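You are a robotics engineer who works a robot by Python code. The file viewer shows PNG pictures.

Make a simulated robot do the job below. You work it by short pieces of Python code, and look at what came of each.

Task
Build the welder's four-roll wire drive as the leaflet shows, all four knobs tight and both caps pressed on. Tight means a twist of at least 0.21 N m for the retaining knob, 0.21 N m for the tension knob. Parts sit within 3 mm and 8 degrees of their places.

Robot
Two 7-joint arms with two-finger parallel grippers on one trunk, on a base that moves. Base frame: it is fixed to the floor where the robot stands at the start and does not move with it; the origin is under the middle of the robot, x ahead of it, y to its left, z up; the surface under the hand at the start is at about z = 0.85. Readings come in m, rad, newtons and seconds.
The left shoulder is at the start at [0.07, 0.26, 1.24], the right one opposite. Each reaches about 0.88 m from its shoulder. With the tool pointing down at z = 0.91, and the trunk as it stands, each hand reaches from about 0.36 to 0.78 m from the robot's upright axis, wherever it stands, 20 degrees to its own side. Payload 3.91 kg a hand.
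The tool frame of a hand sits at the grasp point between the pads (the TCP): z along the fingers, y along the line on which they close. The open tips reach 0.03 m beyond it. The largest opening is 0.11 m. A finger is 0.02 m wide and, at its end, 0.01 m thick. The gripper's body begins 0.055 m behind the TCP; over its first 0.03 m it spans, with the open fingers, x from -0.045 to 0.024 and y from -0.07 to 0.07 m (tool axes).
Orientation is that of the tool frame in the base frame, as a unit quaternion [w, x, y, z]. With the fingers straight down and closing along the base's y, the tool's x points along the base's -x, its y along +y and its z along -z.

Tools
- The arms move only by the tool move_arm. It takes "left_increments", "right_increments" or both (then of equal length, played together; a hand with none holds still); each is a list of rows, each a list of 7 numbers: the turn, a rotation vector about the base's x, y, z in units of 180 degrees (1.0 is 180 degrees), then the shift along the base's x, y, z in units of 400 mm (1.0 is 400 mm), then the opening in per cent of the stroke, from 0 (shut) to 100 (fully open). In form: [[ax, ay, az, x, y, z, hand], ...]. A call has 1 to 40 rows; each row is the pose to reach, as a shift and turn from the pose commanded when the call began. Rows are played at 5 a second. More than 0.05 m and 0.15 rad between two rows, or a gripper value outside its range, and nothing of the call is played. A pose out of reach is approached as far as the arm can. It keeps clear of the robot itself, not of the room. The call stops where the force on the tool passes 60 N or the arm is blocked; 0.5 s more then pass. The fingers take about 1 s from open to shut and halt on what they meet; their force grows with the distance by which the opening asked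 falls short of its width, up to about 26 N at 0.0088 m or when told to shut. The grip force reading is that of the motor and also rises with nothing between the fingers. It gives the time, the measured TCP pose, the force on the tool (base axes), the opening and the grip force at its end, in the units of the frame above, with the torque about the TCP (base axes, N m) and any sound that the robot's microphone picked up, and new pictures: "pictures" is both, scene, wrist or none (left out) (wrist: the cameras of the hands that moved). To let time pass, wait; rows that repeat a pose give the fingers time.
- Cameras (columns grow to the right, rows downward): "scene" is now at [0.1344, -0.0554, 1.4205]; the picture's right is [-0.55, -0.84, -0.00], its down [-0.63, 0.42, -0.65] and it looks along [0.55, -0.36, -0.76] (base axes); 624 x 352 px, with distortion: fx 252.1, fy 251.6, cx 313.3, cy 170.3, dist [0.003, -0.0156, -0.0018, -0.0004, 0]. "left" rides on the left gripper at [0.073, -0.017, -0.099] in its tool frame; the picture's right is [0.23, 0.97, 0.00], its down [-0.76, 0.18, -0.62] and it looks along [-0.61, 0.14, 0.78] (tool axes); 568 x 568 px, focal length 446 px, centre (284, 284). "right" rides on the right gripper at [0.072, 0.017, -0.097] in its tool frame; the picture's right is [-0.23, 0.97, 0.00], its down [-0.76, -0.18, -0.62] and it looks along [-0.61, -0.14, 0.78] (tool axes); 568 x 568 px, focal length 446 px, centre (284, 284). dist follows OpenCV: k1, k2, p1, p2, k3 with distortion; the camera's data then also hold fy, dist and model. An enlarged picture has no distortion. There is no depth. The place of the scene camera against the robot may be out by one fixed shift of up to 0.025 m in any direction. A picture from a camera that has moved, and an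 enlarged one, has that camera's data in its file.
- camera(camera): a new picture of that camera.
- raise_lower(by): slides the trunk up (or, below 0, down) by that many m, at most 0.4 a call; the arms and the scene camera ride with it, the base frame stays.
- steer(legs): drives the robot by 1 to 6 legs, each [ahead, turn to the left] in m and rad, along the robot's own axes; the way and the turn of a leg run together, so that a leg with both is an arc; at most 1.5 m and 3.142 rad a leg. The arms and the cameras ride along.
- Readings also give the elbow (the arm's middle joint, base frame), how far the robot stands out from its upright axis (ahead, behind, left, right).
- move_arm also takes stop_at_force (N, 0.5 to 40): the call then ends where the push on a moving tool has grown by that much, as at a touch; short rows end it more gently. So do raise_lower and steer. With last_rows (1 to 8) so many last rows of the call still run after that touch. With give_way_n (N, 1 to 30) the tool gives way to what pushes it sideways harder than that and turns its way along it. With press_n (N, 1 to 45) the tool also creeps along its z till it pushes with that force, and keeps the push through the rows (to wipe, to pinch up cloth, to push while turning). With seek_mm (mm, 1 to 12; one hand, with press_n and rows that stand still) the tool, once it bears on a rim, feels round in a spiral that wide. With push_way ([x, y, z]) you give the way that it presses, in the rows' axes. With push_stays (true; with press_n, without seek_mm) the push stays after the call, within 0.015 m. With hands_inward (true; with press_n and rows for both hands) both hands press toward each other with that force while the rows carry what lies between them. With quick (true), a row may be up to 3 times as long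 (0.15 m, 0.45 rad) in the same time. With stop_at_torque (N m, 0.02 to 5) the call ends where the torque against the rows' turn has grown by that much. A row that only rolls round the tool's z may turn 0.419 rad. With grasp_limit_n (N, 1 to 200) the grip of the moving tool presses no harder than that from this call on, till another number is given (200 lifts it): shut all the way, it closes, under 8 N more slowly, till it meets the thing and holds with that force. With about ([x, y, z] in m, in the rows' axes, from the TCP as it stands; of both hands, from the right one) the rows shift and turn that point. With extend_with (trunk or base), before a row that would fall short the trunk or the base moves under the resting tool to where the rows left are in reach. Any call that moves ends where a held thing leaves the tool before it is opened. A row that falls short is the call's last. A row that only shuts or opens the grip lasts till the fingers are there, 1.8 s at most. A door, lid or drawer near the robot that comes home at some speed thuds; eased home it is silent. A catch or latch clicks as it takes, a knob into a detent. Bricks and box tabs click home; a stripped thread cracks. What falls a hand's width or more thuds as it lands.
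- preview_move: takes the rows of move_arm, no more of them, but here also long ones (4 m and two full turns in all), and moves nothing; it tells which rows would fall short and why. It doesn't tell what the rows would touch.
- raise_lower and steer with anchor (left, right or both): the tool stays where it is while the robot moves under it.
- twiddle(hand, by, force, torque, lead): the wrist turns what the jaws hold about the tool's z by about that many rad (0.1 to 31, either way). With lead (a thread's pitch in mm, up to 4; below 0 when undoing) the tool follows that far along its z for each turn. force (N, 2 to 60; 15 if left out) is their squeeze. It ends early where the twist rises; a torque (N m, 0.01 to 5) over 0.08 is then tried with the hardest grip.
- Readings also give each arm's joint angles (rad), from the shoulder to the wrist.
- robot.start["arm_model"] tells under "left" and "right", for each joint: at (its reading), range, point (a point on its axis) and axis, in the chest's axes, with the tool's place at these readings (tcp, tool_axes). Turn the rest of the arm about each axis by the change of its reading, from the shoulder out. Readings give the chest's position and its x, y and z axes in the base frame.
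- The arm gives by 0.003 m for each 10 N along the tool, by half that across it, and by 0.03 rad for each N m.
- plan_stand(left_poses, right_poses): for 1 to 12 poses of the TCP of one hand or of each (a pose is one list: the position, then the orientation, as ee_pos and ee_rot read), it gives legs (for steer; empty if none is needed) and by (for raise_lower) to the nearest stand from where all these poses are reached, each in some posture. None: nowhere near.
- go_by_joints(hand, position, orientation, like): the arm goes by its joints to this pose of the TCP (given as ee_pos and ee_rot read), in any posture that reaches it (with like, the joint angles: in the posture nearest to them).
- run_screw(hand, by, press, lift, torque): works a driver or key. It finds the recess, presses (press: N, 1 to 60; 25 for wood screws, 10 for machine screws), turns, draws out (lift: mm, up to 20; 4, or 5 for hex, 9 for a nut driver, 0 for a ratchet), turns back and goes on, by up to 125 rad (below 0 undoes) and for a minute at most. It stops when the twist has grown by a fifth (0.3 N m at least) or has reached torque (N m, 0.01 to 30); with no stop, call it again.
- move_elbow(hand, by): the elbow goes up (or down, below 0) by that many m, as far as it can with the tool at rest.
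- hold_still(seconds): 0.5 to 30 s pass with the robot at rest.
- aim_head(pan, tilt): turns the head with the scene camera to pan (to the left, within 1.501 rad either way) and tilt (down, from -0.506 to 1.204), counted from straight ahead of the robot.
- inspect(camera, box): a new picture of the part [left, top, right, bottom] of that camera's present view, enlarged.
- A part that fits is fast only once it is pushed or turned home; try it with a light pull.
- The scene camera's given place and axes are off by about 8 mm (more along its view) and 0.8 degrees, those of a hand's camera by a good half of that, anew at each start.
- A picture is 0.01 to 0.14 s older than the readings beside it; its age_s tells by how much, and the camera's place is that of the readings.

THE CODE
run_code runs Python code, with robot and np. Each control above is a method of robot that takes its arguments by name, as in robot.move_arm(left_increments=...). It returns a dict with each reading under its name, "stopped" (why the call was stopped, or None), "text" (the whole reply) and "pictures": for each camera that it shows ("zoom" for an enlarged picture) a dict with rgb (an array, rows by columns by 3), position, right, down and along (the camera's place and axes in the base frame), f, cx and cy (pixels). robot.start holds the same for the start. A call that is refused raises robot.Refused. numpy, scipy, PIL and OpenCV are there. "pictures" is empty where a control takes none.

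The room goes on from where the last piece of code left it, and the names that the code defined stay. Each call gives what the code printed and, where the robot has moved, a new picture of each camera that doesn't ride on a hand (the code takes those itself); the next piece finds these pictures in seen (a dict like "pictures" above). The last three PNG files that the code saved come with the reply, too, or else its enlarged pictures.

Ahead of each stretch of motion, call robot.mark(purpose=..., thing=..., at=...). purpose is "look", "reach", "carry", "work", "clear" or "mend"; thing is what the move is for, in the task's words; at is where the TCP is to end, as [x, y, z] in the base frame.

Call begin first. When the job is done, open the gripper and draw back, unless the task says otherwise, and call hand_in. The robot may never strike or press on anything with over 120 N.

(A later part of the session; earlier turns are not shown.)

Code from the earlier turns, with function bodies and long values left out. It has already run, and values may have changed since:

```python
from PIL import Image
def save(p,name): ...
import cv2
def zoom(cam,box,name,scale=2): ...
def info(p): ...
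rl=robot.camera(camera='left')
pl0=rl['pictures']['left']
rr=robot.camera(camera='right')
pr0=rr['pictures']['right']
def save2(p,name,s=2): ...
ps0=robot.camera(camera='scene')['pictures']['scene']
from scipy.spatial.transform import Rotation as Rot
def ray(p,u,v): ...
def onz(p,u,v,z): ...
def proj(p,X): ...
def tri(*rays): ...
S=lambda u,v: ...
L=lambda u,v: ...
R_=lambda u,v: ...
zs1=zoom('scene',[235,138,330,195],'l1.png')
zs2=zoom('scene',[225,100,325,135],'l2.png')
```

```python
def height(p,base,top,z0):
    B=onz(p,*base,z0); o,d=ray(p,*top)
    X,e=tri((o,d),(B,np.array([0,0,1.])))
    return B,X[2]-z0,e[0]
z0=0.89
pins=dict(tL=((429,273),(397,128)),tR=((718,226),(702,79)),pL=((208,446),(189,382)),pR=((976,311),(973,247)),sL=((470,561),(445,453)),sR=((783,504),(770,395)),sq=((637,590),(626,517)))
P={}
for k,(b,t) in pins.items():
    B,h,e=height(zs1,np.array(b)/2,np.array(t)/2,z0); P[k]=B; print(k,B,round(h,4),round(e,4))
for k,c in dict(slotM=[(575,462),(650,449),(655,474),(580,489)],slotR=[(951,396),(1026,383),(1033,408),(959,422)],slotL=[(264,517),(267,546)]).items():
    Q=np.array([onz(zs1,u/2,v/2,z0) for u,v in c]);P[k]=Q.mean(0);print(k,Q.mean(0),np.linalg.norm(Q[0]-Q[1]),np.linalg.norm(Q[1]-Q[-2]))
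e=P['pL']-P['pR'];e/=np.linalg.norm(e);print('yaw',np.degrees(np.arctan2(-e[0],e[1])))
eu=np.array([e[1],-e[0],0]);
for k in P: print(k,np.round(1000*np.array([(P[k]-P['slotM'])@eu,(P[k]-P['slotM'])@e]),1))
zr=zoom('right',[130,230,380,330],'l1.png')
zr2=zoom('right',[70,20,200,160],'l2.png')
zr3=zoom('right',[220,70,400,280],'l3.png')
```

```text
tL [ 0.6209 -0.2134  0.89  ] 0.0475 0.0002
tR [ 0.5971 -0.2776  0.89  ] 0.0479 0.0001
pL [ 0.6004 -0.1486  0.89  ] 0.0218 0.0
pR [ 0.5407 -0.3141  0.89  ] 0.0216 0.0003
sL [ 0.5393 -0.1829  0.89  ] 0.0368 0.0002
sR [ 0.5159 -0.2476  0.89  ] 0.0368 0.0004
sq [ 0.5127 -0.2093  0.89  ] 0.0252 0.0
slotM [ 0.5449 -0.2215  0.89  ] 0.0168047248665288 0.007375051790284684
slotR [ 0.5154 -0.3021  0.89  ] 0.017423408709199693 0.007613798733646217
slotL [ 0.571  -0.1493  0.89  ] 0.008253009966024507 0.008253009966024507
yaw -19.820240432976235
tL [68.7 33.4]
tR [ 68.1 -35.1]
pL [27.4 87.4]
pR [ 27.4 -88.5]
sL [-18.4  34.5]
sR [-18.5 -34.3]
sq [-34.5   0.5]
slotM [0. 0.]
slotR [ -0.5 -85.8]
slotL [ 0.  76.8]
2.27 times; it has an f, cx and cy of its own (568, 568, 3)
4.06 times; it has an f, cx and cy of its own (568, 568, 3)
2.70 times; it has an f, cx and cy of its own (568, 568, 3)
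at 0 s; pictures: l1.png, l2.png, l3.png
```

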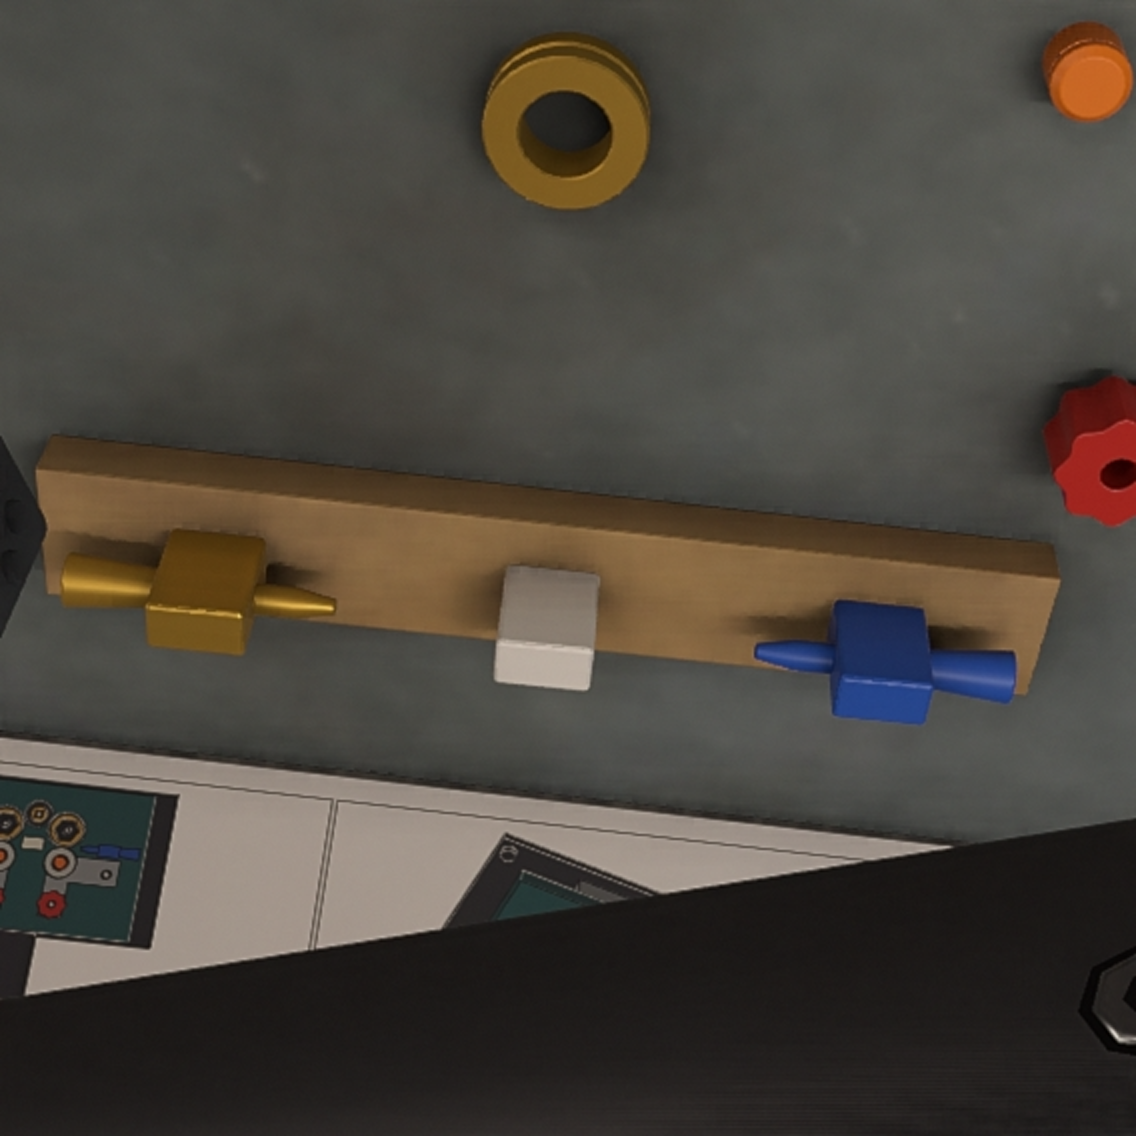

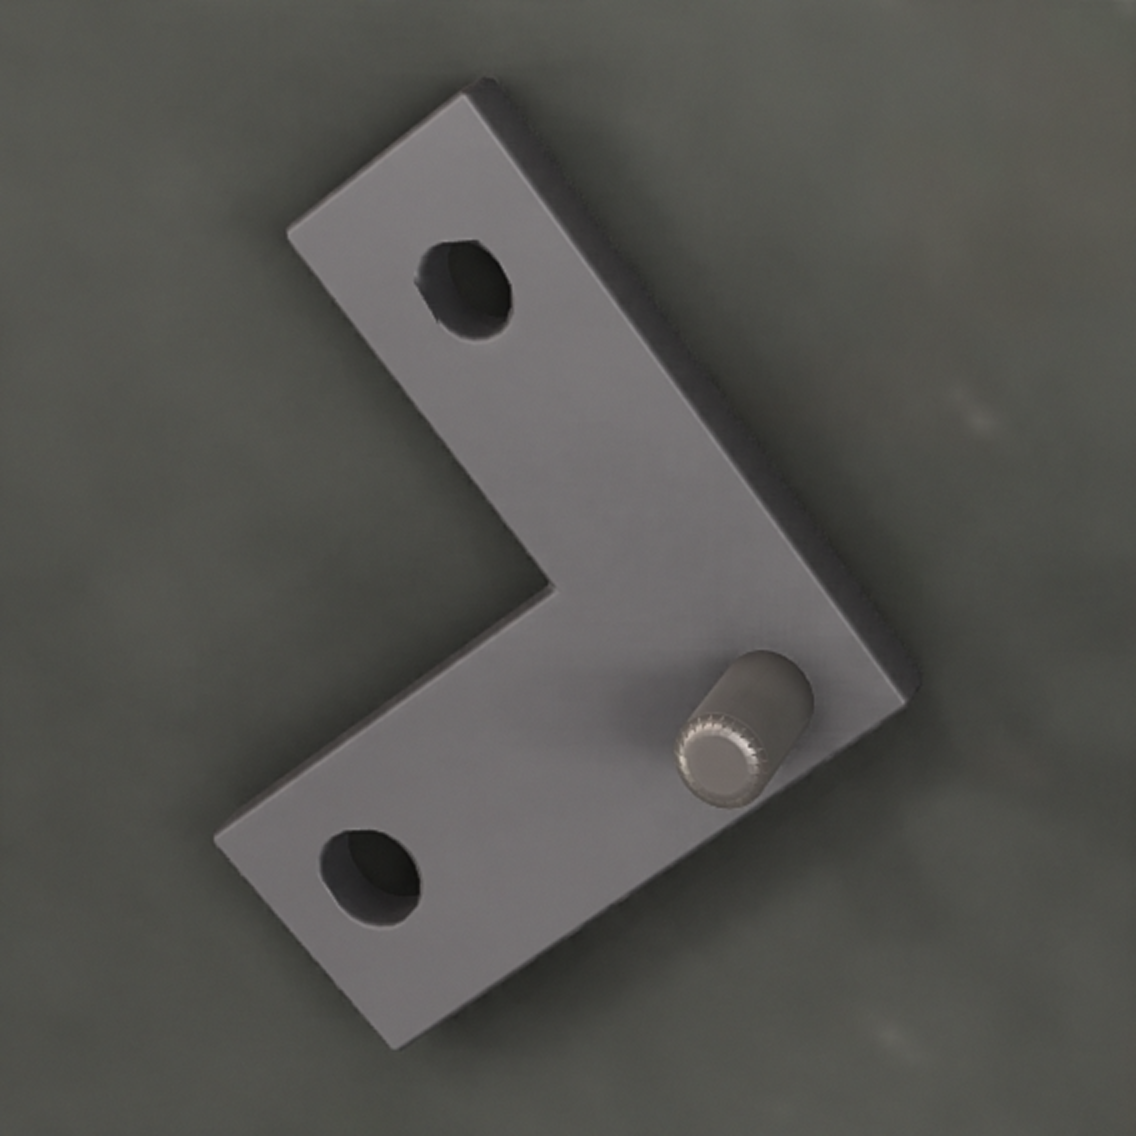

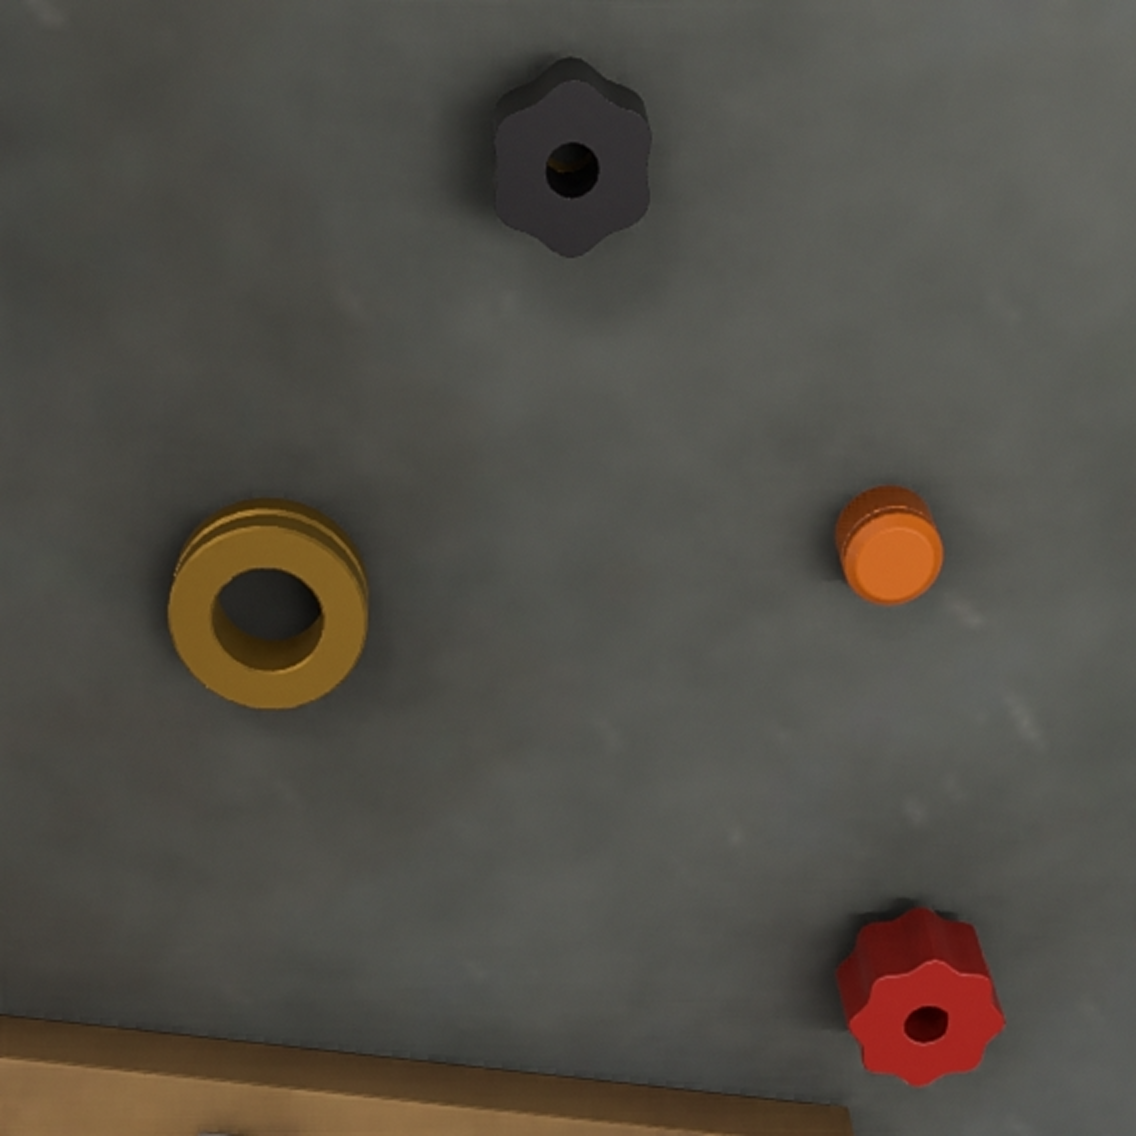

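```python
from scipy.optimize import least_squares
AM=robot.start['arm_model']
def fk(hand,q):
    m=AM[hand];T=np.eye(4);pts=[]
    for i in range(7):
        a=np.array(m['axis'][i]);a=a/np.linalg.norm(a);p=np.array(m['point'][i])
        pts.append((T@np.r_[p,1])[:3])
        R=Rot.from_rotvec(a*(q[i]-m['at'][i])).as_matrix()
        Ti=np.eye(4);Ti[:3,:3]=R;Ti[:3,3]=p-R@p;T=T@Ti
    return (T@np.r_[m['tcp'],1])[:3],T[:3,:3]@np.array(m['tool_axes']).T,np.array(pts)
R0=np.diag([-1.,1,-1])
def Ryaw(psi): return Rot.from_euler('z',psi,degrees=True).as_matrix()@R0
def quat(R):
    x,y,z,w=Rot.from_matrix(R).as_quat();return [w,x,y,z]
def q2R(q): return Rot.from_quat([q[1],q[2],q[3],q[0]]).as_matrix()
def ik(hand,p,R,q0):
    rg=np.array(AM[hand]['range'])
    def f(q):
        P_,R_2,_=fk(hand,q)
        return np.r_[(P_-p)*10,Rot.from_matrix(R_2@R.T).as_rotvec(),0.002*(q-q0)]
    s=least_squares(f,np.clip(q0,rg[:,0]+.06,rg[:,1]-.06),bounds=(rg[:,0]+.05,rg[:,1]-.05))
    return s.x,np.linalg.norm(s.fun[:3])/10,np.linalg.norm(s.fun[3:6])
tg=dict(pinion=(0.43,-0.17,0.89,-20),plate=(0.52,-0.21,0.93,-20),plateU=(0.52,-0.21,0.93,70),plateHi=(0.52,-0.21,1.03,-20),gear1=(0.56,0.0,0.89,0),gear2=(0.864,-0.271,0.89,-20),spring2=(0.8155,-0.444,0.89,-20),spring1=(0.5,0.03,.89,0),arm2=(0.7,0.03,0.88,0),gold=(0.575,-0.714,0.91,70),blue=(0.64,-0.55,0.91,70),proll2=(0.514,-0.816,0.88,-20),cap2=(0.267,-0.655,0.88,-20),roll2=(0.32,-0.548,0.88,-20))
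for bx,by,h,tz in [(0.15,0,0,1.24),(0.17,-0.02,-10,1.24)]:
    print('stand',bx,by,h,tz)
    Rb=Rot.from_euler('z',h,degrees=True).as_matrix()
    for k,(x,y,z,psi) in tg.items():
        p=Rb.T@(np.array([x,y,z])-[bx,by,tz])
        q,ep,er=ik('right',p,Rb.T@Ryaw(psi),np.array(AM['right']['at']))
        print(k,np.round(q,2),round(ep,4),round(er,3),'elbow',np.round(fk('right',q)[2][3],2))
r=robot.plan_stand(right_poses=[[x,y,z]+quat(Ryaw(psi)) for k,(x,y,z,psi) in tg.items() if k not in('plateHi','roll2')]);print(r['text'])
```

```text
stand 0.15 0 0 1.24
pinion [ 1.67  0.66 -2.52  2.46 -0.35 -0.47  2.95] 0.0174 0.517 elbow [ 0.38 -0.48  0.01]
plate [-1.1   2.52  0.4   2.4  -0.26 -0.3   2.95] 0.0125 0.465 elbow [ 0.36 -0.47  0.12]
plateU [-1.1   2.52  0.6   2.39 -0.54 -0.17  1.8 ] 0.0196 0.274 elbow [ 0.36 -0.47  0.12]
plateHi [-0.76  2.52  0.35  2.46 -0.28 -0.02  2.95] 0.0155 0.561 elbow [ 0.31 -0.47  0.21]
gear1 [-1.1   2.52  0.64  2.35 -0.15 -0.12  2.95] 0.1656 0.691 elbow [ 0.36 -0.47  0.12]
gear2 [-1.1   2.52  0.44  1.69 -0.17  0.02  2.95] 0.1195 0.59 elbow [ 0.36 -0.47  0.12]
spring2 [-1.1   2.52  0.2   1.53 -0.18  0.14  2.88] 0.0606 0.403 elbow [ 0.36 -0.48  0.11]
spring1 [-1.1   2.52  0.64  2.45 -0.13 -0.13  2.95] 0.1853 0.728 elbow [ 0.36 -0.47  0.12]
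arm2 [-1.1   2.52  0.68  2.15 -0.13 -0.08  2.9 ] 0.2164 0.749 elbow [ 0.36 -0.47  0.12]
gold [-1.04  2.21 -0.2   1.25 -0.28  0.62  0.83] 0.0 0.0 elbow [ 0.28 -0.57  0.09]
blue [-1.04  2.4   0.03  1.57 -0.41  0.39  1.11] 0.0 0.0 elbow [ 0.33 -0.51  0.12]
proll2 [ 1.43  1.11 -2.32  0.42 -1.05  0.74  1.46] 0.0 0.0 elbow [ 0.25 -0.59 -0.05]
cap2 [ 0.01  2.01 -1.39  1.98 -0.17  0.04  1.99] 0.0 0.0 elbow [ 0.07 -0.61  0.13]
roll2 [-0.1   1.97 -1.04  2.28 -0.4  -0.26  2.24] 0.0 0.0 elbow [ 0.1  -0.62  0.12]
stand 0.17 -0.02 -10 1.24
pinion [ 1.66  0.39 -2.52  2.46 -0.23 -0.63  2.95] 0.0135 0.542 elbow [ 0.43 -0.39  0.01]
plate [-1.1   2.52  0.55  2.39 -0.24 -0.18  2.95] 0.0534 0.556 elbow [ 0.36 -0.47  0.12]
plateU [-1.1   2.52  0.61  2.38 -0.33 -0.15  1.6 ] 0.0561 0.495 elbow [ 0.36 -0.47  0.12]
plateHi [-1.1   2.52  0.99  2.32 -0.69  0.14  2.95] 0.0193 0.614 elbow [ 0.36 -0.46  0.13]
gear1 [-1.1   2.52  0.72  2.41 -0.13 -0.11  2.87] 0.2279 0.781 elbow [ 0.36 -0.46  0.12]
gear2 [-1.1   2.52  0.58  1.81 -0.14 -0.03  2.89] 0.1857 0.718 elbow [ 0.36 -0.47  0.12]
spring2 [-1.1   2.52  0.4   1.66 -0.17  0.04  2.78] 0.1068 0.557 elbow [ 0.36 -0.47  0.12]
spring1 [-1.1   2.52  0.73  2.46 -0.12 -0.07  2.93] 0.244 0.804 elbow [ 0.36 -0.46  0.12]
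arm2 [-1.1   2.52  0.77  2.24 -0.11 -0.09  2.82] 0.2894 0.838 elbow [ 0.36 -0.46  0.12]
gold [-1.1   2.41 -0.06  1.34 -0.27  0.52  0.9 ] 0.0037 0.049 elbow [ 0.33 -0.52  0.1 ]
blue [-1.1   2.52  0.26  1.61 -0.46  0.29  1.11] 0.0068 0.094 elbow [ 0.36 -0.47  0.11]
proll2 [ 1.46  0.94 -2.11  0.48 -1.18  0.51  1.41] 0.0 0.0 elbow [ 0.31 -0.55 -0.04]
cap2 [-0.11  1.95 -0.95  2.06 -0.47 -0.05  2.02] 0.0 0.0 elbow [ 0.1  -0.62  0.12]
roll2 [-0.3   1.76 -0.39  2.33 -0.91 -0.31  2.39] 0.0 0.0 elbow [ 0.12 -0.63  0.05]
legs: [[0.0, -1.326], [0.3092, 0.0], [0.0, 2.374]]
by: 0.1
at 0 s; pictures: scene
```

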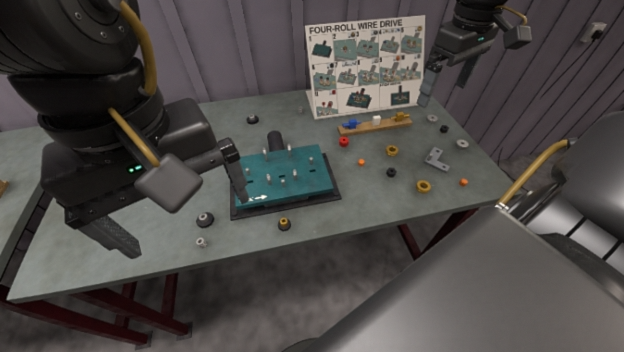

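```python
import time
def rotb(a,th):
    K=np.array([[0,-a[2],a[1]],[a[2],0,-a[0]],[-a[1],a[0],0]])
    return np.eye(3)+np.sin(th)[:,None,None]*K+(1-np.cos(th))[:,None,None]*(K@K)
def fkb(hand,Q):
    m=AM[hand];N=len(Q);R=np.tile(np.eye(3),(N,1,1));t=np.zeros((N,3));ps=[];ax=[]
    for i in range(7):
        a=np.array(m['axis'][i]);a=a/np.linalg.norm(a);p=np.array(m['point'][i])
        ps.append(R@p+t);ax.append(R@a)
        Ri=rotb(a,Q[:,i]-m['at'][i]);ti=p-Ri@p
        t=np.einsum('nij,nj->ni',R,ti)+t;R=R@Ri
    return R@np.array(m['tcp'])+t,R@np.array(m['tool_axes']).T,np.stack(ps,1),np.stack(ax,1)
def ikb(hand,p,Rt,Q,marg=0.05,free7=False,it=60):
    rg=np.array(AM[hand]['range']);lo=rg[:,0]+marg;hi=rg[:,1]-marg
    if free7: lo[6]=-99;hi[6]=99
    Q=np.clip(Q.copy(),lo,hi)
    for _ in range(it):
        P_,R,ps,ax=fkb(hand,Q)
        e=np.c_[p-P_,0.3*Rot.from_matrix(Rt@R.transpose(0,2,1)).as_rotvec()]
        J=np.concatenate([np.cross(ax,P_[:,None]-ps),0.3*ax],2).transpose(0,2,1)
        dq=np.einsum('nji,nj->ni',J,np.linalg.solve(J@J.transpose(0,2,1)+1e-4*np.eye(6),e[...,None])[...,0])
        blk=((Q<=lo+1e-9)&(dq<0))|((Q>=hi-1e-9)&(dq>0))
        J=J*(~blk)[:,None,:]
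        dq=np.einsum('nji,nj->ni',J,np.linalg.solve(J@J.transpose(0,2,1)+1e-4*np.eye(6),e[...,None])[...,0])
        dq*=np.minimum(1,0.4/np.abs(dq).max(1,keepdims=True).clip(1e-9))
        Q=np.clip(Q+dq,lo,hi)
    ok=np.linalg.norm(e,axis=1)<5e-4
    return Q,ok,ps[:,3]
rng=np.random.default_rng(0)
def sols(hand,p,Rt,n=150,**k):
    rg=np.array(AM[hand]['range']);Q=rng.uniform(rg[:,0],rg[:,1],(n,7))
    Q,ok,el=ikb(hand,np.array(p),Rt,Q,**k);return Q[ok],el[ok]
t=time.time()
for p in [(0.4,-0.22,-0.32),(0.4,0,-0.32),(0.55,0.03,-0.36),(0.7,-0.26,-0.36),(0.4,-0.55,-0.36),(0.28,-0.17,-0.36)]:
    Q,el=sols('right',p,Ryaw(-20),free7=True)
    Q[:,6]=(Q[:,6]+np.pi)%(2*np.pi)-np.pi
    o=np.argsort(el[:,1]);print(p,len(Q))
    for i in o[::max(1,len(o)//7)]: print('  ',np.round(Q[i],2),np.round(el[i],2))
print(time.time()-t)
```

```text
(0.4, -0.22, -0.32) 28
   [ 1.55  0.6  -1.77  2.24 -1.42 -0.14 -2.74] [ 0.4  -0.45 -0.01]
   [ 1.57  0.6  -1.81  2.24 -1.38 -0.14 -2.74] [ 0.4  -0.45 -0.01]
   [ 1.65  0.58 -1.93  2.24 -1.28 -0.14 -2.73] [ 0.4  -0.44  0.02]
   [ 1.72  0.55 -2.03  2.24 -1.19 -0.13 -2.73] [ 0.4  -0.44  0.04]
   [ 1.83  0.5  -2.21  2.25 -1.03 -0.13 -2.72] [ 0.41 -0.42  0.07]
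   [ 1.97  0.37 -2.47  2.25 -0.76 -0.12 -2.71] [ 0.41 -0.38  0.12]
   [ 1.98  0.36 -2.49  2.25 -0.74 -0.11 -2.71] [ 0.41 -0.38  0.12]
(0.4, 0, -0.32) 29
   [ 1.55 -0.01 -1.75  1.87 -1.4  -0.07 -2.48] [ 0.45 -0.22 -0.01]
   [ 1.57 -0.02 -1.77  1.88 -1.38 -0.06 -2.48] [ 0.45 -0.22 -0.01]
   [ 1.67 -0.04 -1.9   1.89 -1.22 -0.01 -2.45] [ 0.45 -0.22  0.03]
   [ 1.79 -0.09 -2.06  1.91 -1.02  0.05 -2.4 ] [ 0.44 -0.2   0.07]
   [ 1.83 -0.12 -2.12  1.92 -0.94  0.06 -2.38] [ 0.43 -0.19  0.08]
   [ 1.9  -0.16 -2.21  1.93 -0.82  0.09 -2.35] [ 0.43 -0.18  0.1 ]
   [ 2.   -0.24 -2.35  1.94 -0.63  0.12 -2.3 ] [ 0.41 -0.15  0.13]
   [ 2.1  -0.35 -2.51  1.95 -0.38  0.15 -2.23] [ 0.38 -0.11  0.16]
(0.55, 0.03, -0.36) 38
   [ 1.43 -0.16 -1.69  0.99 -1.42 -0.06  3.07] [ 0.43 -0.17 -0.05]
   [ 1.43 -0.16 -1.69  0.99 -1.41 -0.06  3.07] [ 0.43 -0.17 -0.05]
   [ 1.44 -0.16 -1.7   0.99 -1.41 -0.05  3.08] [ 0.43 -0.17 -0.05]
   [ 1.46 -0.16 -1.75  1.01 -1.37 -0.01  3.1 ] [ 0.44 -0.17 -0.05]
   [ 1.55 -0.18 -1.95  1.08 -1.22  0.16 -3.07] [ 0.44 -0.16 -0.02]
   [ 1.68 -0.23 -2.25  1.18 -0.94  0.35 -2.87] [ 0.43 -0.15  0.02]
   [ 1.77 -0.3  -2.45  1.24 -0.7   0.45 -2.71] [ 0.42 -0.13  0.05]
   [ 1.79 -0.32 -2.52  1.25 -0.62  0.48 -2.65] [ 0.42 -0.12  0.05]
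(0.7, -0.26, -0.36) 97
   [ 1.11  0.09  0.05  0.46 -1.01 -1.57  1.25] [ 0.42 -0.3  -0.14]
   [ 1.48 -0.01  2.46  0.34  1.07  0.78 -1.81] [ 0.44 -0.28 -0.06]
   [ 1.55  0.06 -2.52  0.55 -0.92  0.75  2.68] [ 0.45 -0.26 -0.03]
   [ 0.92  0.    0.01  0.85 -0.04 -1.78  0.38] [ 0.39 -0.26 -0.2 ]
   [ 1.55 -0.06  2.52  0.55  0.93  0.75 -1.98] [ 0.45 -0.26 -0.03]
   [ 1.55 -0.06  2.52  0.55  0.93  0.75 -1.98] [ 0.45 -0.26 -0.03]
   [ 1.48  0.01 -2.46  0.34 -1.07  0.78  2.5 ] [ 0.44 -0.24 -0.06]
   [ 1.03 -0.05 -0.14  0.63  0.83 -1.69 -0.36] [ 0.41 -0.24 -0.17]
(0.4, -0.55, -0.36) 79
   [ 1.32  1.33 -1.6   1.73 -1.31 -0.1   2.31] [ 0.19 -0.62 -0.03]
   [ 1.04  1.32 -1.24  1.72 -1.41 -0.15  2.28] [ 0.18 -0.62 -0.05]
   [ 1.97  1.23 -2.52  1.78 -0.99  0.02  2.41] [ 0.21 -0.61  0.03]
   [-1.01  2.04  0.28  1.8  -0.77  0.08  2.49] [ 0.24 -0.59  0.07]
   [-1.03  2.51 -0.37  1.83  0.02  0.17  2.78] [ 0.34 -0.49  0.13]
   [1.98 0.42 2.52 1.82 0.42 0.14 2.93] [ 0.39 -0.43  0.11]
   [1.78 0.23 2.22 1.79 0.85 0.06 3.08] [ 0.43 -0.37  0.06]
   [ 1.45  0.09  1.76  1.72  1.41 -0.15 -3.03] [ 0.44 -0.32 -0.05]
(0.28, -0.17, -0.36) 0
1.1688034534454346
at 0 s; pictures: none, as the robot has not moved
```

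```python
def margin(hand,p,Rt):
    Q=np.array([[1.6,0.4,q3,1.6,-1.0,0,0] for q3 in np.linspace(-2.4,-1.7,5)]+[[1.7,1.0,q3,1.6,-1.0,0,0] for q3 in np.linspace(-2.4,-1.7,3)])
    Q,ok,el=ikb(hand,np.array(p),Rt,Q,free7=True,marg=0.02,it=25)
    if not ok.any(): return -1
    rg=np.array(AM[hand]['range']);Q=Q[ok]
    m=np.minimum(Q-rg[:,0],rg[:,1]-Q)[:,:6];m[:,3]=np.minimum((Q[:,3]-0.25),rg[3,1]-Q[:,3]);m[:,[2,4]]+=0.15
    return m.min(1).max()
print('pinion',onz(ps0,284,224,0.86),'gear1',onz(ps0,205,219,0.86),'spring1',onz(ps0,201,243,0.86))
tg=dict(pinion=(0.435,-0.165,0.89),plate=(0.512,-0.21,0.93),plateHi=(0.512,-0.21,1.01),gear1=(0.555,0.0,0.89),gear2=(0.864,-0.271,0.89),gear2hi=(0.84,-0.271,0.98),spring2=(0.8155,-0.444,0.89),spring1=(0.5,0.027,.89),arm2=(0.71,0.04,0.88),proll2=(0.514,-0.816,0.88),cap2=(0.267,-0.655,0.88),roll2=(0.32,-0.548,0.88))
t=time.time();res=[]
for bx,by in [(0.1,0.0),(0.13,0),(0.16,0),(0.13,0.05),(0.16,0.05),(0.11,-0.05)]:
  for h in (0,10,20):
    for tz in (1.24,1.32):
        Rb=Rot.from_euler('z',h,degrees=True).as_matrix()
        ms=[margin('right',Rb.T@(np.array(p)-[bx,by,tz]),Ryaw(160)) for p in tg.values()]
        res.append((min(ms),bx,by,h,tz,np.round(ms,2)))
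res.sort(key=lambda r:(-r[0],-r[5].sum()))
print(list(tg))
for r in res[:14]: print(r)
print(time.time()-t)
```

```text
pinion [ 0.4299 -0.1619  0.86  ] gear1 [ 0.5507 -0.0025  0.86  ] spring1 [0.4926 0.0256 0.86  ]
['pinion', 'plate', 'plateHi', 'gear1', 'gear2', 'gear2hi', 'spring2', 'spring1', 'arm2', 'proll2', 'cap2', 'roll2']
(np.float64(0.03331159166265296), 0.13, 0, 10, 1.32, array([0.11, 0.19, 0.03, 0.51, 0.15, 0.5 , 0.35, 0.42, 0.39, 0.24, 0.41, 0.42]))
(-1, 0.16, 0, 10, 1.32, array([ 0.05,  0.1 , -1.  ,  0.49,  0.47,  0.53,  0.6 ,  0.38,  0.43,  0.35,  0.37,  0.37]))
(-1, 0.11, -0.05, 20, 1.32, array([ 0.1 ,  0.14, -1.  ,  0.59,  0.39,  0.51,  0.6 ,  0.48,  0.5 ,  0.18,  0.23,  0.29]))
(-1, 0.11, -0.05, 10, 1.32, array([ 0.22,  0.29,  0.14,  0.43, -1.  ,  0.42,  0.31,  0.34,  0.15,  0.5 ,  0.41,  0.31]))
(-1, 0.16, 0, 0, 1.32, array([ 0.16,  0.24,  0.09,  0.36, -1.  ,  0.48,  0.23,  0.26,  0.14,  0.23,  0.48,  0.39]))
(-1, 0.11, -0.05, 10, 1.24, array([ 0.03,  0.14,  0.06,  0.42, -1.  ,  0.39,  0.44,  0.33,  0.24,  0.5 ,  0.25,  0.12]))
(-1, 0.13, 0, 20, 1.32, array([-1.  ,  0.06, -1.  ,  0.53,  0.55,  0.5 ,  0.62,  0.47,  0.6 ,  0.08,  0.2 ,  0.3 ]))
(-1, 0.16, 0, 0, 1.24, array([-1.  ,  0.09,  0.02,  0.35,  0.2 ,  0.43,  0.44,  0.26,  0.2 ,  0.27,  0.41,  0.23]))
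(-1, 0.16, 0.05, 10, 1.32, array([ 0.02,  0.1 , -1.  ,  0.51,  0.44,  0.5 ,  0.44,  0.43,  0.54, -1.  ,  0.39,  0.41]))
(-1, 0.1, 0.0, 20, 1.32, array([ 0.07,  0.15, -1.  ,  0.55,  0.29,  0.5 ,  0.38,  0.53,  0.6 , -1.  ,  0.26,  0.34]))
(-1, 0.13, 0, 10, 1.24, array([-1.  ,  0.03, -1.  ,  0.52,  0.36,  0.44,  0.47,  0.41,  0.43,  0.27,  0.23,  0.27]))
(-1, 0.13, 0.05, 10, 1.32, array([ 0.08,  0.18,  0.03,  0.57, -1.  ,  0.49,  0.17,  0.5 ,  0.52, -1.  ,  0.43,  0.45]))
(-1, 0.1, 0.0, 10, 1.24, array([-1.  ,  0.14,  0.06,  0.54, -1.  ,  0.37,  0.21,  0.45,  0.39,  0.16,  0.31,  0.3 ]))
(-1, 0.16, 0, 20, 1.32, array([-1.  , -1.  , -1.  ,  0.46,  0.6 ,  0.5 ,  0.64,  0.41,  0.61,  0.19,  0.15,  0.25]))
13.183688402175903
at 0 s; pictures: none, as the robot has not moved
```

```python
print('gear2',onz(zs2,335/2,326/2,0.874),'spring2',onz(zs2,942/2,233/2,0.876))
tg=dict(pinion=(0.43,-0.162,0.895),plate=(0.512,-0.21,0.93),plateHi=(0.512,-0.21,1.01),arm2=(0.70,0.04,0.88),gear2=(0.848,-0.266,0.892),spring2=(0.803,-0.437,0.89),proll2=(0.507,-0.803,0.882),cap2=(0.265,-0.648,0.88),roll2=(0.318,-0.543,0.88))
t=time.time();res=[]
for bx,by in [(0.07,0.0),(0.1,0),(0.12,0),(0.07,-0.04),(0.1,-0.04),(0.12,-0.04),(0.05,-0.08),(0.08,-0.08)]:
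  for h in (5,12,20):
    for tz in (1.24,1.30):
        Rb=Rot.from_euler('z',h,degrees=True).as_matrix()
        ms=[margin('right',Rb.T@(np.array(p)-[bx,by,tz]),Ryaw(160)) for p in tg.values()]
        ml=margin('right',Rb.T@(np.array(tg['gear2'])-[bx,by,1.14]),Ryaw(160))
        m2=list(ms);m2[4]=max(ml,ms[4])
        res.append((round(min(m2),2),bx,by,h,tz,np.round(ms,2),round(ml,2)))
res.sort(key=lambda r:(-r[0],-r[5].sum()))
print(list(tg))
for r in res[:16]: print(r)
print(time.time()-t)
```

```text
gear2 [ 0.8574 -0.2706  0.874 ] spring2 [ 0.7989 -0.4347  0.876 ]
['pinion', 'plate', 'plateHi', 'arm2', 'gear2', 'spring2', 'proll2', 'cap2', 'roll2']
(np.float64(0.12), 0.12, 0, 5, 1.3, array([ 0.12,  0.25,  0.12,  0.25, -1.  ,  0.26,  0.29,  0.53,  0.38]), np.float64(0.24))
(np.float64(0.1), 0.1, -0.04, 12, 1.3, array([0.13, 0.23, 0.1 , 0.3 , 0.17, 0.44, 0.54, 0.37, 0.29]), np.float64(0.37))
(np.float64(0.09), 0.12, -0.04, 5, 1.3, array([ 0.17,  0.28,  0.15,  0.09, -1.  ,  0.38,  0.58,  0.53,  0.26]), np.float64(0.24))
(np.float64(0.08), 0.08, -0.08, 20, 1.3, array([0.13, 0.21, 0.08, 0.38, 0.32, 0.59, 0.41, 0.19, 0.22]), np.float64(0.38))
(np.float64(0.08), 0.1, 0, 12, 1.3, array([0.08, 0.21, 0.08, 0.43, 0.17, 0.33, 0.28, 0.4 , 0.41]), np.float64(0.36))
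(np.float64(0.08), 0.07, -0.04, 20, 1.3, array([0.1 , 0.21, 0.08, 0.49, 0.19, 0.42, 0.27, 0.22, 0.34]), np.float64(0.36))
(np.float64(0.06), 0.07, 0.0, 20, 1.3, array([0.06, 0.2 , 0.07, 0.59, 0.18, 0.3 , 0.15, 0.24, 0.4 ]), np.float64(0.35))
(np.float64(0.04), 0.12, -0.04, 5, 1.24, array([0.04, 0.18, 0.1 , 0.15, 0.17, 0.46, 0.49, 0.33, 0.12]), np.float64(0.24))
(np.float64(0.03), 0.12, -0.04, 12, 1.3, array([0.08, 0.17, 0.03, 0.34, 0.39, 0.57, 0.52, 0.31, 0.27]), np.float64(0.42))
(-1, 0.12, 0, 12, 1.3, array([ 0.03,  0.15, -1.  ,  0.46,  0.4 ,  0.49,  0.35,  0.33,  0.39]), np.float64(0.4))
(-1, 0.08, -0.08, 12, 1.3, array([ 0.25,  0.34,  0.22,  0.04, -1.  ,  0.34,  0.6 ,  0.45,  0.2 ]), -1)
(-1, 0.1, -0.04, 20, 1.3, array([ 0.03,  0.12, -1.  ,  0.53,  0.49,  0.6 ,  0.19,  0.15,  0.31]), np.float64(0.4))
(-1, 0.05, -0.08, 20, 1.3, array([ 0.21,  0.31,  0.18,  0.29, -1.  ,  0.32,  0.44,  0.27,  0.25]), -1)
(-1, 0.1, -0.04, 5, 1.3, array([ 0.23,  0.35,  0.22,  0.02, -1.  ,  0.08,  0.47,  0.54,  0.29]), -1)
(-1, 0.07, -0.04, 20, 1.24, array([-1.  ,  0.11,  0.03,  0.52,  0.33,  0.47,  0.45,  0.07,  0.21]), np.float64(0.36))
(-1, 0.1, -0.04, 12, 1.24, array([-1.  ,  0.13,  0.05,  0.34,  0.31,  0.46,  0.48,  0.21,  0.15]), np.float64(0.37))
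14.599046230316162
at 0 s; pictures: none, as the robot has not moved
```

```python
zfa=zoom('right',[70,210,170,310],'l1.png')
zfb=zoom('right',[410,140,510,240],'l2.png')
zp=zoom('scene',[255,170,313,238],'l3.png')
st=robot.start
Rr=q2R(st['right_ee_rot']);pr=np.array(st['right_ee_pos'])
print(st['right_ee_pos'],st['right_ee_rot'],pr0['position'],pr0['right'],pr0['down'],pr0['along'])
for zc in (zfa,zfb):
  for x in (-0.01,0,0.01):
    print([np.round(2*proj(zc,pr+Rr@np.array([x,y,0.03]))[0]) for y in(-0.055,0.055)])
```

```text
5.68 times; it has an f, cx and cy of its own (568, 568, 3)
5.68 times; it has an f, cx and cy of its own (568, 568, 3)
5.13 times; it has an f, cx and cy of its own (350, 624, 3)
[0.3556, -0.5245, 1.167] [0.0, 0.0, 1.0, 0.0] [ 0.2849 -0.5079  1.2656] [0.2264 0.974  0.0021] [ 0.7622 -0.1785  0.6223] [ 0.6065 -0.1394 -0.7828]
[array([790., 659.]), array([4374.,  -49.])]
[array([651., 400.]), array([4377., -368.])]
[array([500., 121.]), array([4379., -715.])]
[array([-3072.,  1454.]), array([512., 746.])]
[array([-3211.,  1195.]), array([514., 428.])]
[array([-3362.,   916.]), array([517.,  80.])]
at 0 s; pictures: l1.png, l2.png, l3.png
```

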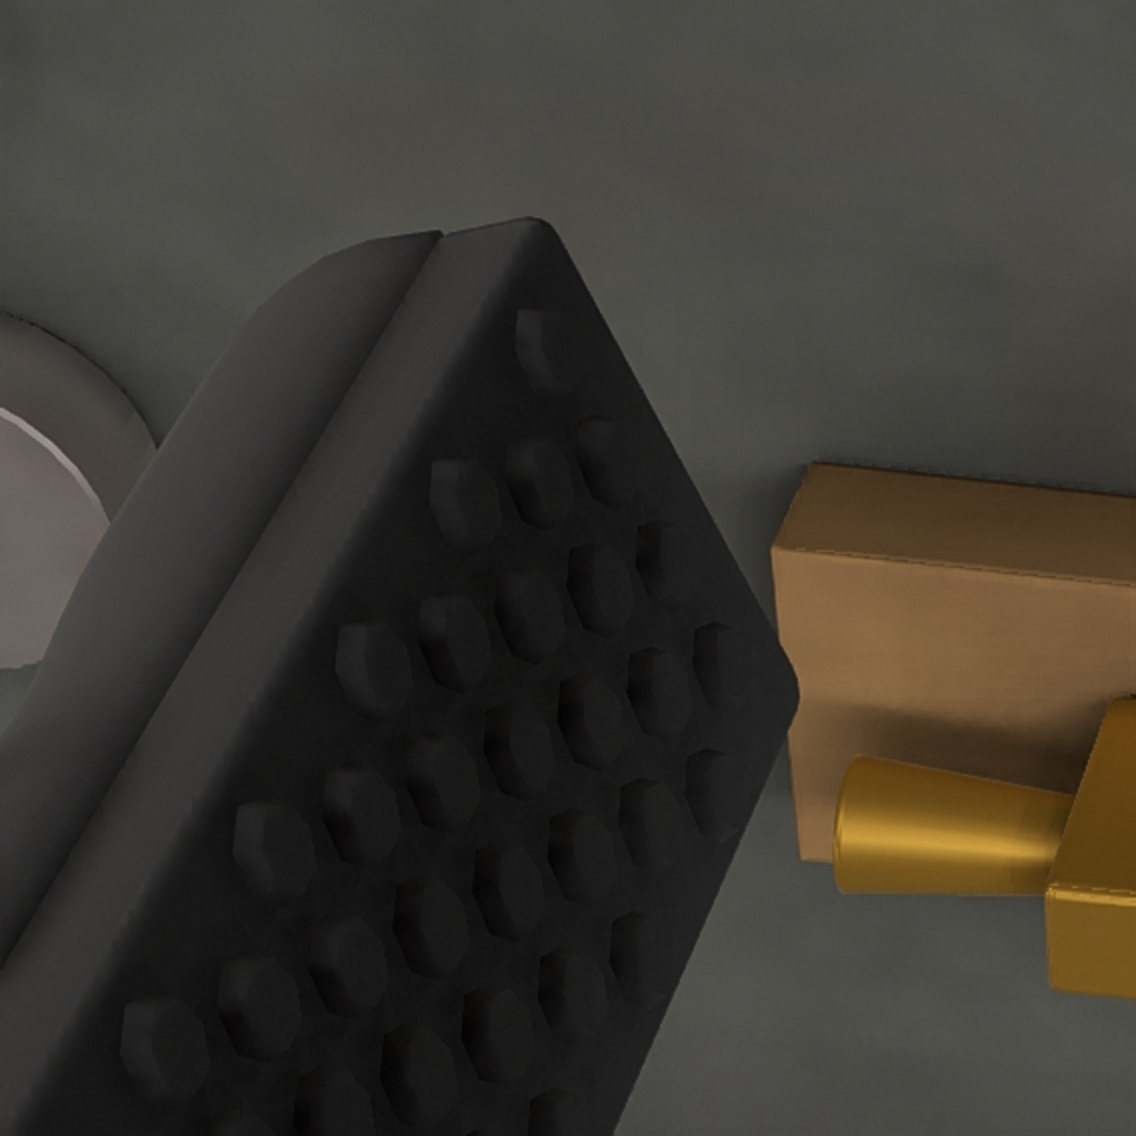

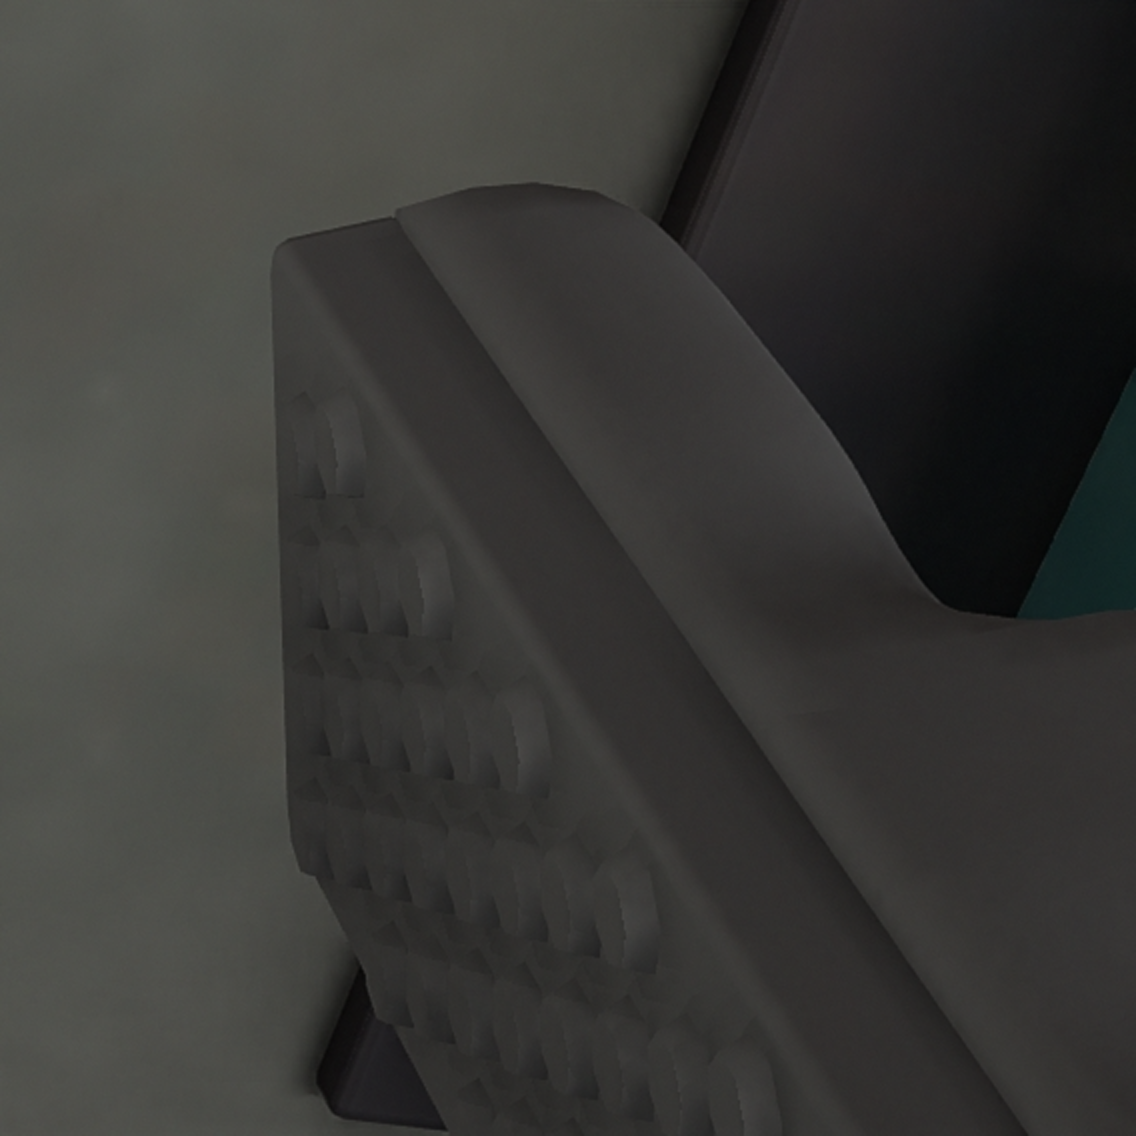

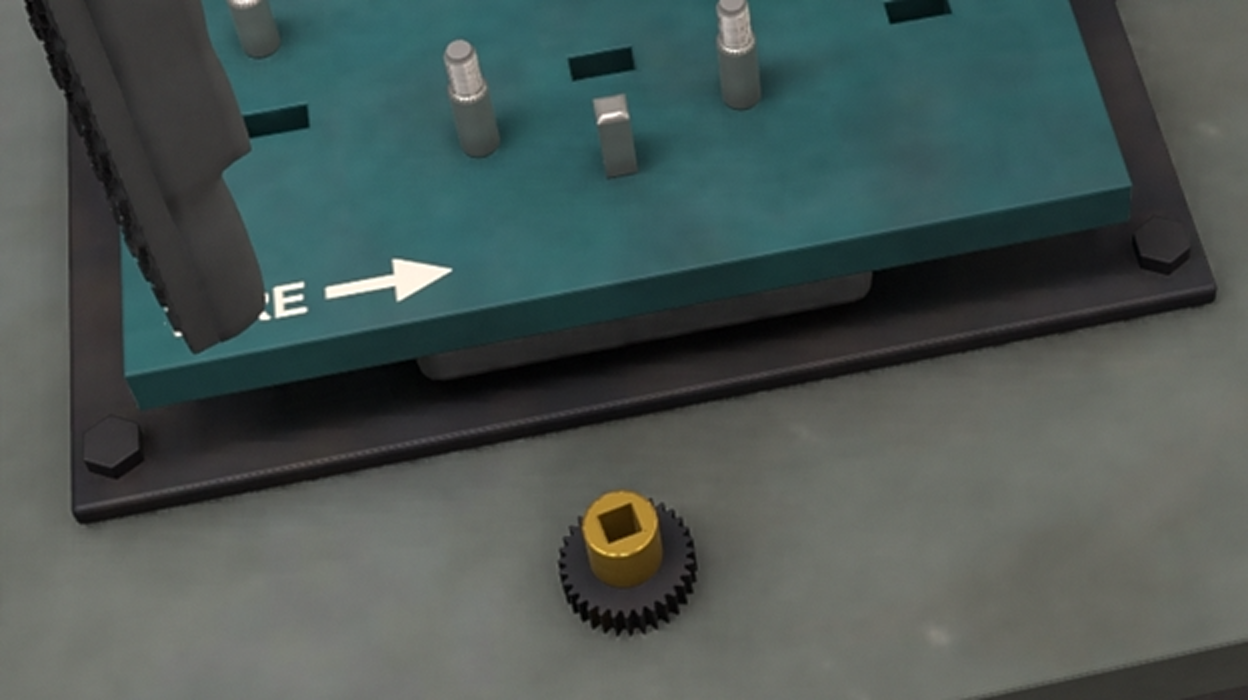

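```python
print(rr.keys());print(rr['text'])
for i in range(3):
    r=robot.camera(camera='right');p=r['pictures']['right'];print(p['position'],p['right'],p['along'],r.get('right_ee_pos'))
print(zfa['position'],zfa['along'],zfa['f'],zfa['cx'],zfa['cy'])
# square orientation
Qh=np.array([onz(zp,u/2,v/2,0.876) for u,v in [(597,515),(631,502),(641,531),(607,544)]])
print(Qh.mean(0),[ (round(np.degrees(np.arctan2(*(Qh[(i+1)%4]-Qh[i])[[1,0]])),1),round(np.linalg.norm(Qh[(i+1)%4]-Qh[i]),4)) for i in range(4)])
for p in [(0.52,-0.2,1.08),(0.43,-0.162,0.96),(0.43,-0.162,0.895),(0.512,-0.21,0.93),(0.55,0,0.892),(0.55,0,0.98)]:
    Q,el=sols('right',np.array(p)-[0,0,1.24],Ryaw(160))
    o=np.argsort(el[:,2]);print(p,len(Q))
    for i in o[::max(1,len(o)//4)]: print('  ',np.round(Q[i],2),np.round(el[i],2))
```

```text
dict_keys(['stopped', 'text', 'taken', 'pictures'])
taken
[ 0.2849 -0.5079  1.2656] [0.2264 0.974  0.0021] [ 0.6065 -0.1394 -0.7828] None
[ 0.2849 -0.5079  1.2656] [0.2264 0.974  0.0021] [ 0.6065 -0.1394 -0.7828] None
[ 0.2849 -0.5079  1.2656] [0.2264 0.974  0.0021] [ 0.6065 -0.1394 -0.7828] None
[ 0.2849 -0.5079  1.2656] [ 0.6065 -0.1394 -0.7828] 2530.3 1215.5 420.3
[ 0.4297 -0.1621  0.876 ] [(np.float64(-99.1), np.float64(0.0085)), (np.float64(167.6), np.float64(0.0083)), (np.float64(80.7), np.float64(0.0085)), (np.float64(-12.0), np.float64(0.0082))]
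(0.52, -0.2, 1.08) 19
   [ 1.97  0.47 -1.83  1.8  -1.42  0.32  0.09] [ 0.4  -0.4   0.13]
   [ 2.    0.46 -1.88  1.8  -1.37  0.34  0.09] [ 0.39 -0.4   0.14]
   [ 2.06  0.44 -1.99  1.82 -1.27  0.38  0.12] [ 0.39 -0.4   0.15]
   [ 2.16  0.4  -2.18  1.84 -1.09  0.43  0.16] [ 0.38 -0.38  0.19]
   [ 2.31  0.28 -2.46  1.87 -0.77  0.5   0.25] [ 0.36 -0.35  0.23]
(0.43, -0.162, 0.96) 25
   [ 1.65  0.44 -1.74  2.12 -1.42 -0.01  0.46] [ 0.42 -0.39  0.02]
   [ 1.68  0.43 -1.78  2.13 -1.38 -0.    0.46] [ 0.42 -0.39  0.03]
   [ 1.74  0.42 -1.87  2.13 -1.3   0.01  0.47] [ 0.42 -0.39  0.05]
   [ 1.85  0.38 -2.04  2.14 -1.13  0.03  0.48] [ 0.42 -0.38  0.08]
   [ 2.12  0.16 -2.52  2.15 -0.6   0.08  0.54] [ 0.4  -0.3   0.18]
(0.43, -0.162, 0.895) 24
   [ 1.48  0.43 -1.75  2.03 -1.42 -0.17  0.37] [ 0.42 -0.39 -0.04]
   [ 1.52  0.43 -1.81  2.04 -1.36 -0.16  0.38] [ 0.43 -0.39 -0.02]
   [ 1.62  0.4  -1.96  2.05 -1.22 -0.13  0.4 ] [ 0.43 -0.38  0.  ]
   [ 1.84  0.26 -2.32  2.07 -0.85 -0.07  0.46] [ 0.43 -0.34  0.08]
(0.512, -0.21, 0.93) 28
   [ 1.57  0.51 -1.73  1.77 -1.42 -0.03  0.03] [ 0.41 -0.42 -0.01]
   [ 1.65  0.5  -1.87  1.79 -1.3   0.01  0.06] [ 0.42 -0.41  0.02]
   [ 1.76  0.46 -2.06  1.81 -1.14  0.07  0.1 ] [ 0.42 -0.4   0.05]
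   [ 1.98  0.29 -2.5   1.85 -0.71  0.19  0.23] [ 0.42 -0.35  0.12]
(0.55, 0, 0.892) 33
   [ 1.47 -0.07 -1.7   1.13 -1.42 -0.04 -0.02] [ 0.44 -0.2  -0.04]
   [ 1.54 -0.08 -1.86  1.18 -1.29  0.08  0.05] [ 0.44 -0.2  -0.02]
   [ 1.62 -0.1  -2.02  1.23 -1.15  0.19  0.14] [ 0.44 -0.19  0.  ]
   [ 1.76 -0.18 -2.32  1.31 -0.84  0.36  0.33] [ 0.44 -0.17  0.05]
   [ 1.84 -0.25 -2.52  1.35 -0.6   0.44  0.48] [ 0.43 -0.15  0.07]
(0.55, 0, 0.98) 28
   [ 1.68 -0.05 -1.76  1.26 -1.42  0.17  0.09] [ 0.44 -0.21  0.04]
   [ 1.68 -0.05 -1.76  1.26 -1.42  0.17  0.09] [ 0.44 -0.21  0.04]
   [ 1.77 -0.07 -1.93  1.31 -1.26  0.29  0.17] [ 0.44 -0.2   0.06]
   [ 1.96 -0.16 -2.29  1.41 -0.84  0.49  0.39] [ 0.42 -0.18  0.12]
at 0 s; pictures: none, as the robot has not moved
```

```python
cmd={'left':[np.array(st['left_ee_pos']),Ryaw(0),0.11],'right':[np.array(st['right_ee_pos']),Ryaw(0),0.11]}
last={'r':st}
def yawof(R): 
    M=R@R0.T; return np.degrees(np.arctan2(M[1,0],M[0,0]))%360
def show(r,hand='right'):
    last['r']=r
    R=q2R(r[hand+'_ee_rot']);c=cmd[hand]
    print('t',r['clock'],'stop',r['stopped'],'| pos',r[hand+'_ee_pos'],'d(mm)',np.round(1000*(np.array(r[hand+'_ee_pos'])-c[0]),1),'yaw %.1f'%yawof(R),'dR(deg)',np.round(np.degrees(Rot.from_matrix(R@c[1].T).as_rotvec()),2),'\n   F',r[hand+'_contact_force'],'T',r[hand+'_wrist_torque'],'gap',r[hand+'_finger_gap'],'gf',r[hand+'_finger_force'],'q',r[hand+'_joint angles'])
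    known=('clock','left_','right_','trunk travel','robot x','stands out','chest','head pan')
    for l in r['text'].split('\n'):
        if not l.startswith(known): print('   >',l)
def mkrows(hand,poses):
    p0,Rc,_=cmd[hand]
    return [list(map(float,np.r_[Rot.from_matrix(R@Rc.T).as_rotvec()/np.pi,(np.array(p)-p0)/0.4,np.clip(g/0.11*100,0,100)])) for p,R,g in poses]
def path(hand,way,R1=None,g1=None,step=0.034,rstep=0.11,blend=0.04,rwin=(0,1),gwin=(0,1),nmin=2):
    """flowing path through way points (corners rounded); turn and opening change on the way"""
    p0,Rc,g0=cmd[hand]
    R1=Rc if R1 is None else R1; g1=g0 if g1 is None else g1
    W=[p0]+[np.array(w,float) for w in way];pts=[W[0]]
    for i in range(1,len(W)-1):
        a,b,c=W[i-1],W[i],W[i+1];la=np.linalg.norm(b-a);lc=np.linalg.norm(c-b)
        if la<1e-6 or lc<1e-6: continue
        A=b+(a-b)/la*min(blend,la/2);C=b+(c-b)/lc*min(blend,lc/2)
        pts+=[(1-t)**2*A+2*t*(1-t)*b+t*t*C for t in np.linspace(0,1,12)]
    pts=np.array(pts+[W[-1]]);s=np.r_[0,np.cumsum(np.linalg.norm(np.diff(pts,axis=0),axis=1))];Ls=max(s[-1],1e-9)
    rv=Rot.from_matrix(R1@Rc.T).as_rotvec();ang=np.linalg.norm(rv)
    for n in range(nmin,200):
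        t=np.arange(1,n+1)/n;a=min(0.5,3.0/n)
        f=np.where(t<a,t*t/(2*a),np.where(t>1-a,1-a-(1-t)**2/(2*a),t-a/2))/(1-a)
        fr=np.clip((f-rwin[0])/(rwin[1]-rwin[0]),0,1)
        if np.diff(np.r_[0,f]).max()*Ls<=step and np.diff(np.r_[0,fr]).max()*ang<=rstep: break
    fg=np.clip((f-gwin[0])/(gwin[1]-gwin[0]),0,1)
    return [(np.array([np.interp(x*Ls,s,pts[:,k]) for k in range(3)]),Rot.from_rotvec(rv*y).as_matrix()@Rc,g0+(g1-g0)*w) for x,y,w in zip(f,fr,fg)]
def play(hand,poses,check=True,**k):
    assert len(poses)<=40,len(poses)
    rows=mkrows(hand,poses)
    r=robot.move_arm(**{hand+'_increments':rows},**k)
    cmd[hand]=[np.array(poses[-1][0],float),poses[-1][1],poses[-1][2]]
    show(r,hand)
    if r['stopped'] or 'press_n' in k or 'give_way_n' in k:
        cmd[hand][0]=np.array(r[hand+'_ee_pos'])
    return r
def prev(hand,poses):
    r=robot.preview_move(**{hand+'_increments':mkrows(hand,poses)});print(len(poses),'rows; preview:',r['text']);return r
tgt=[0.30,0.34,1.20]
ps=path('left',[[0.34,0.16,1.21],tgt],step=0.04,blend=0.1)
r=prev('left',ps);print(r.keys())
```

```text
13 rows; preview: left hand would fall short: row 10, 11, 12, 13 (row 10: joint 4, 7 at its end (1 is at the shoulder); short by 0.008 m and 0.0 rad; another posture of the arm reaches the last pose; with extend_with the robot looks for a place from which the rows are in reach)
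dict_keys(['stopped', 'text', 'left hand would fall short', 'pictures'])
at 0 s; pictures: scene
```

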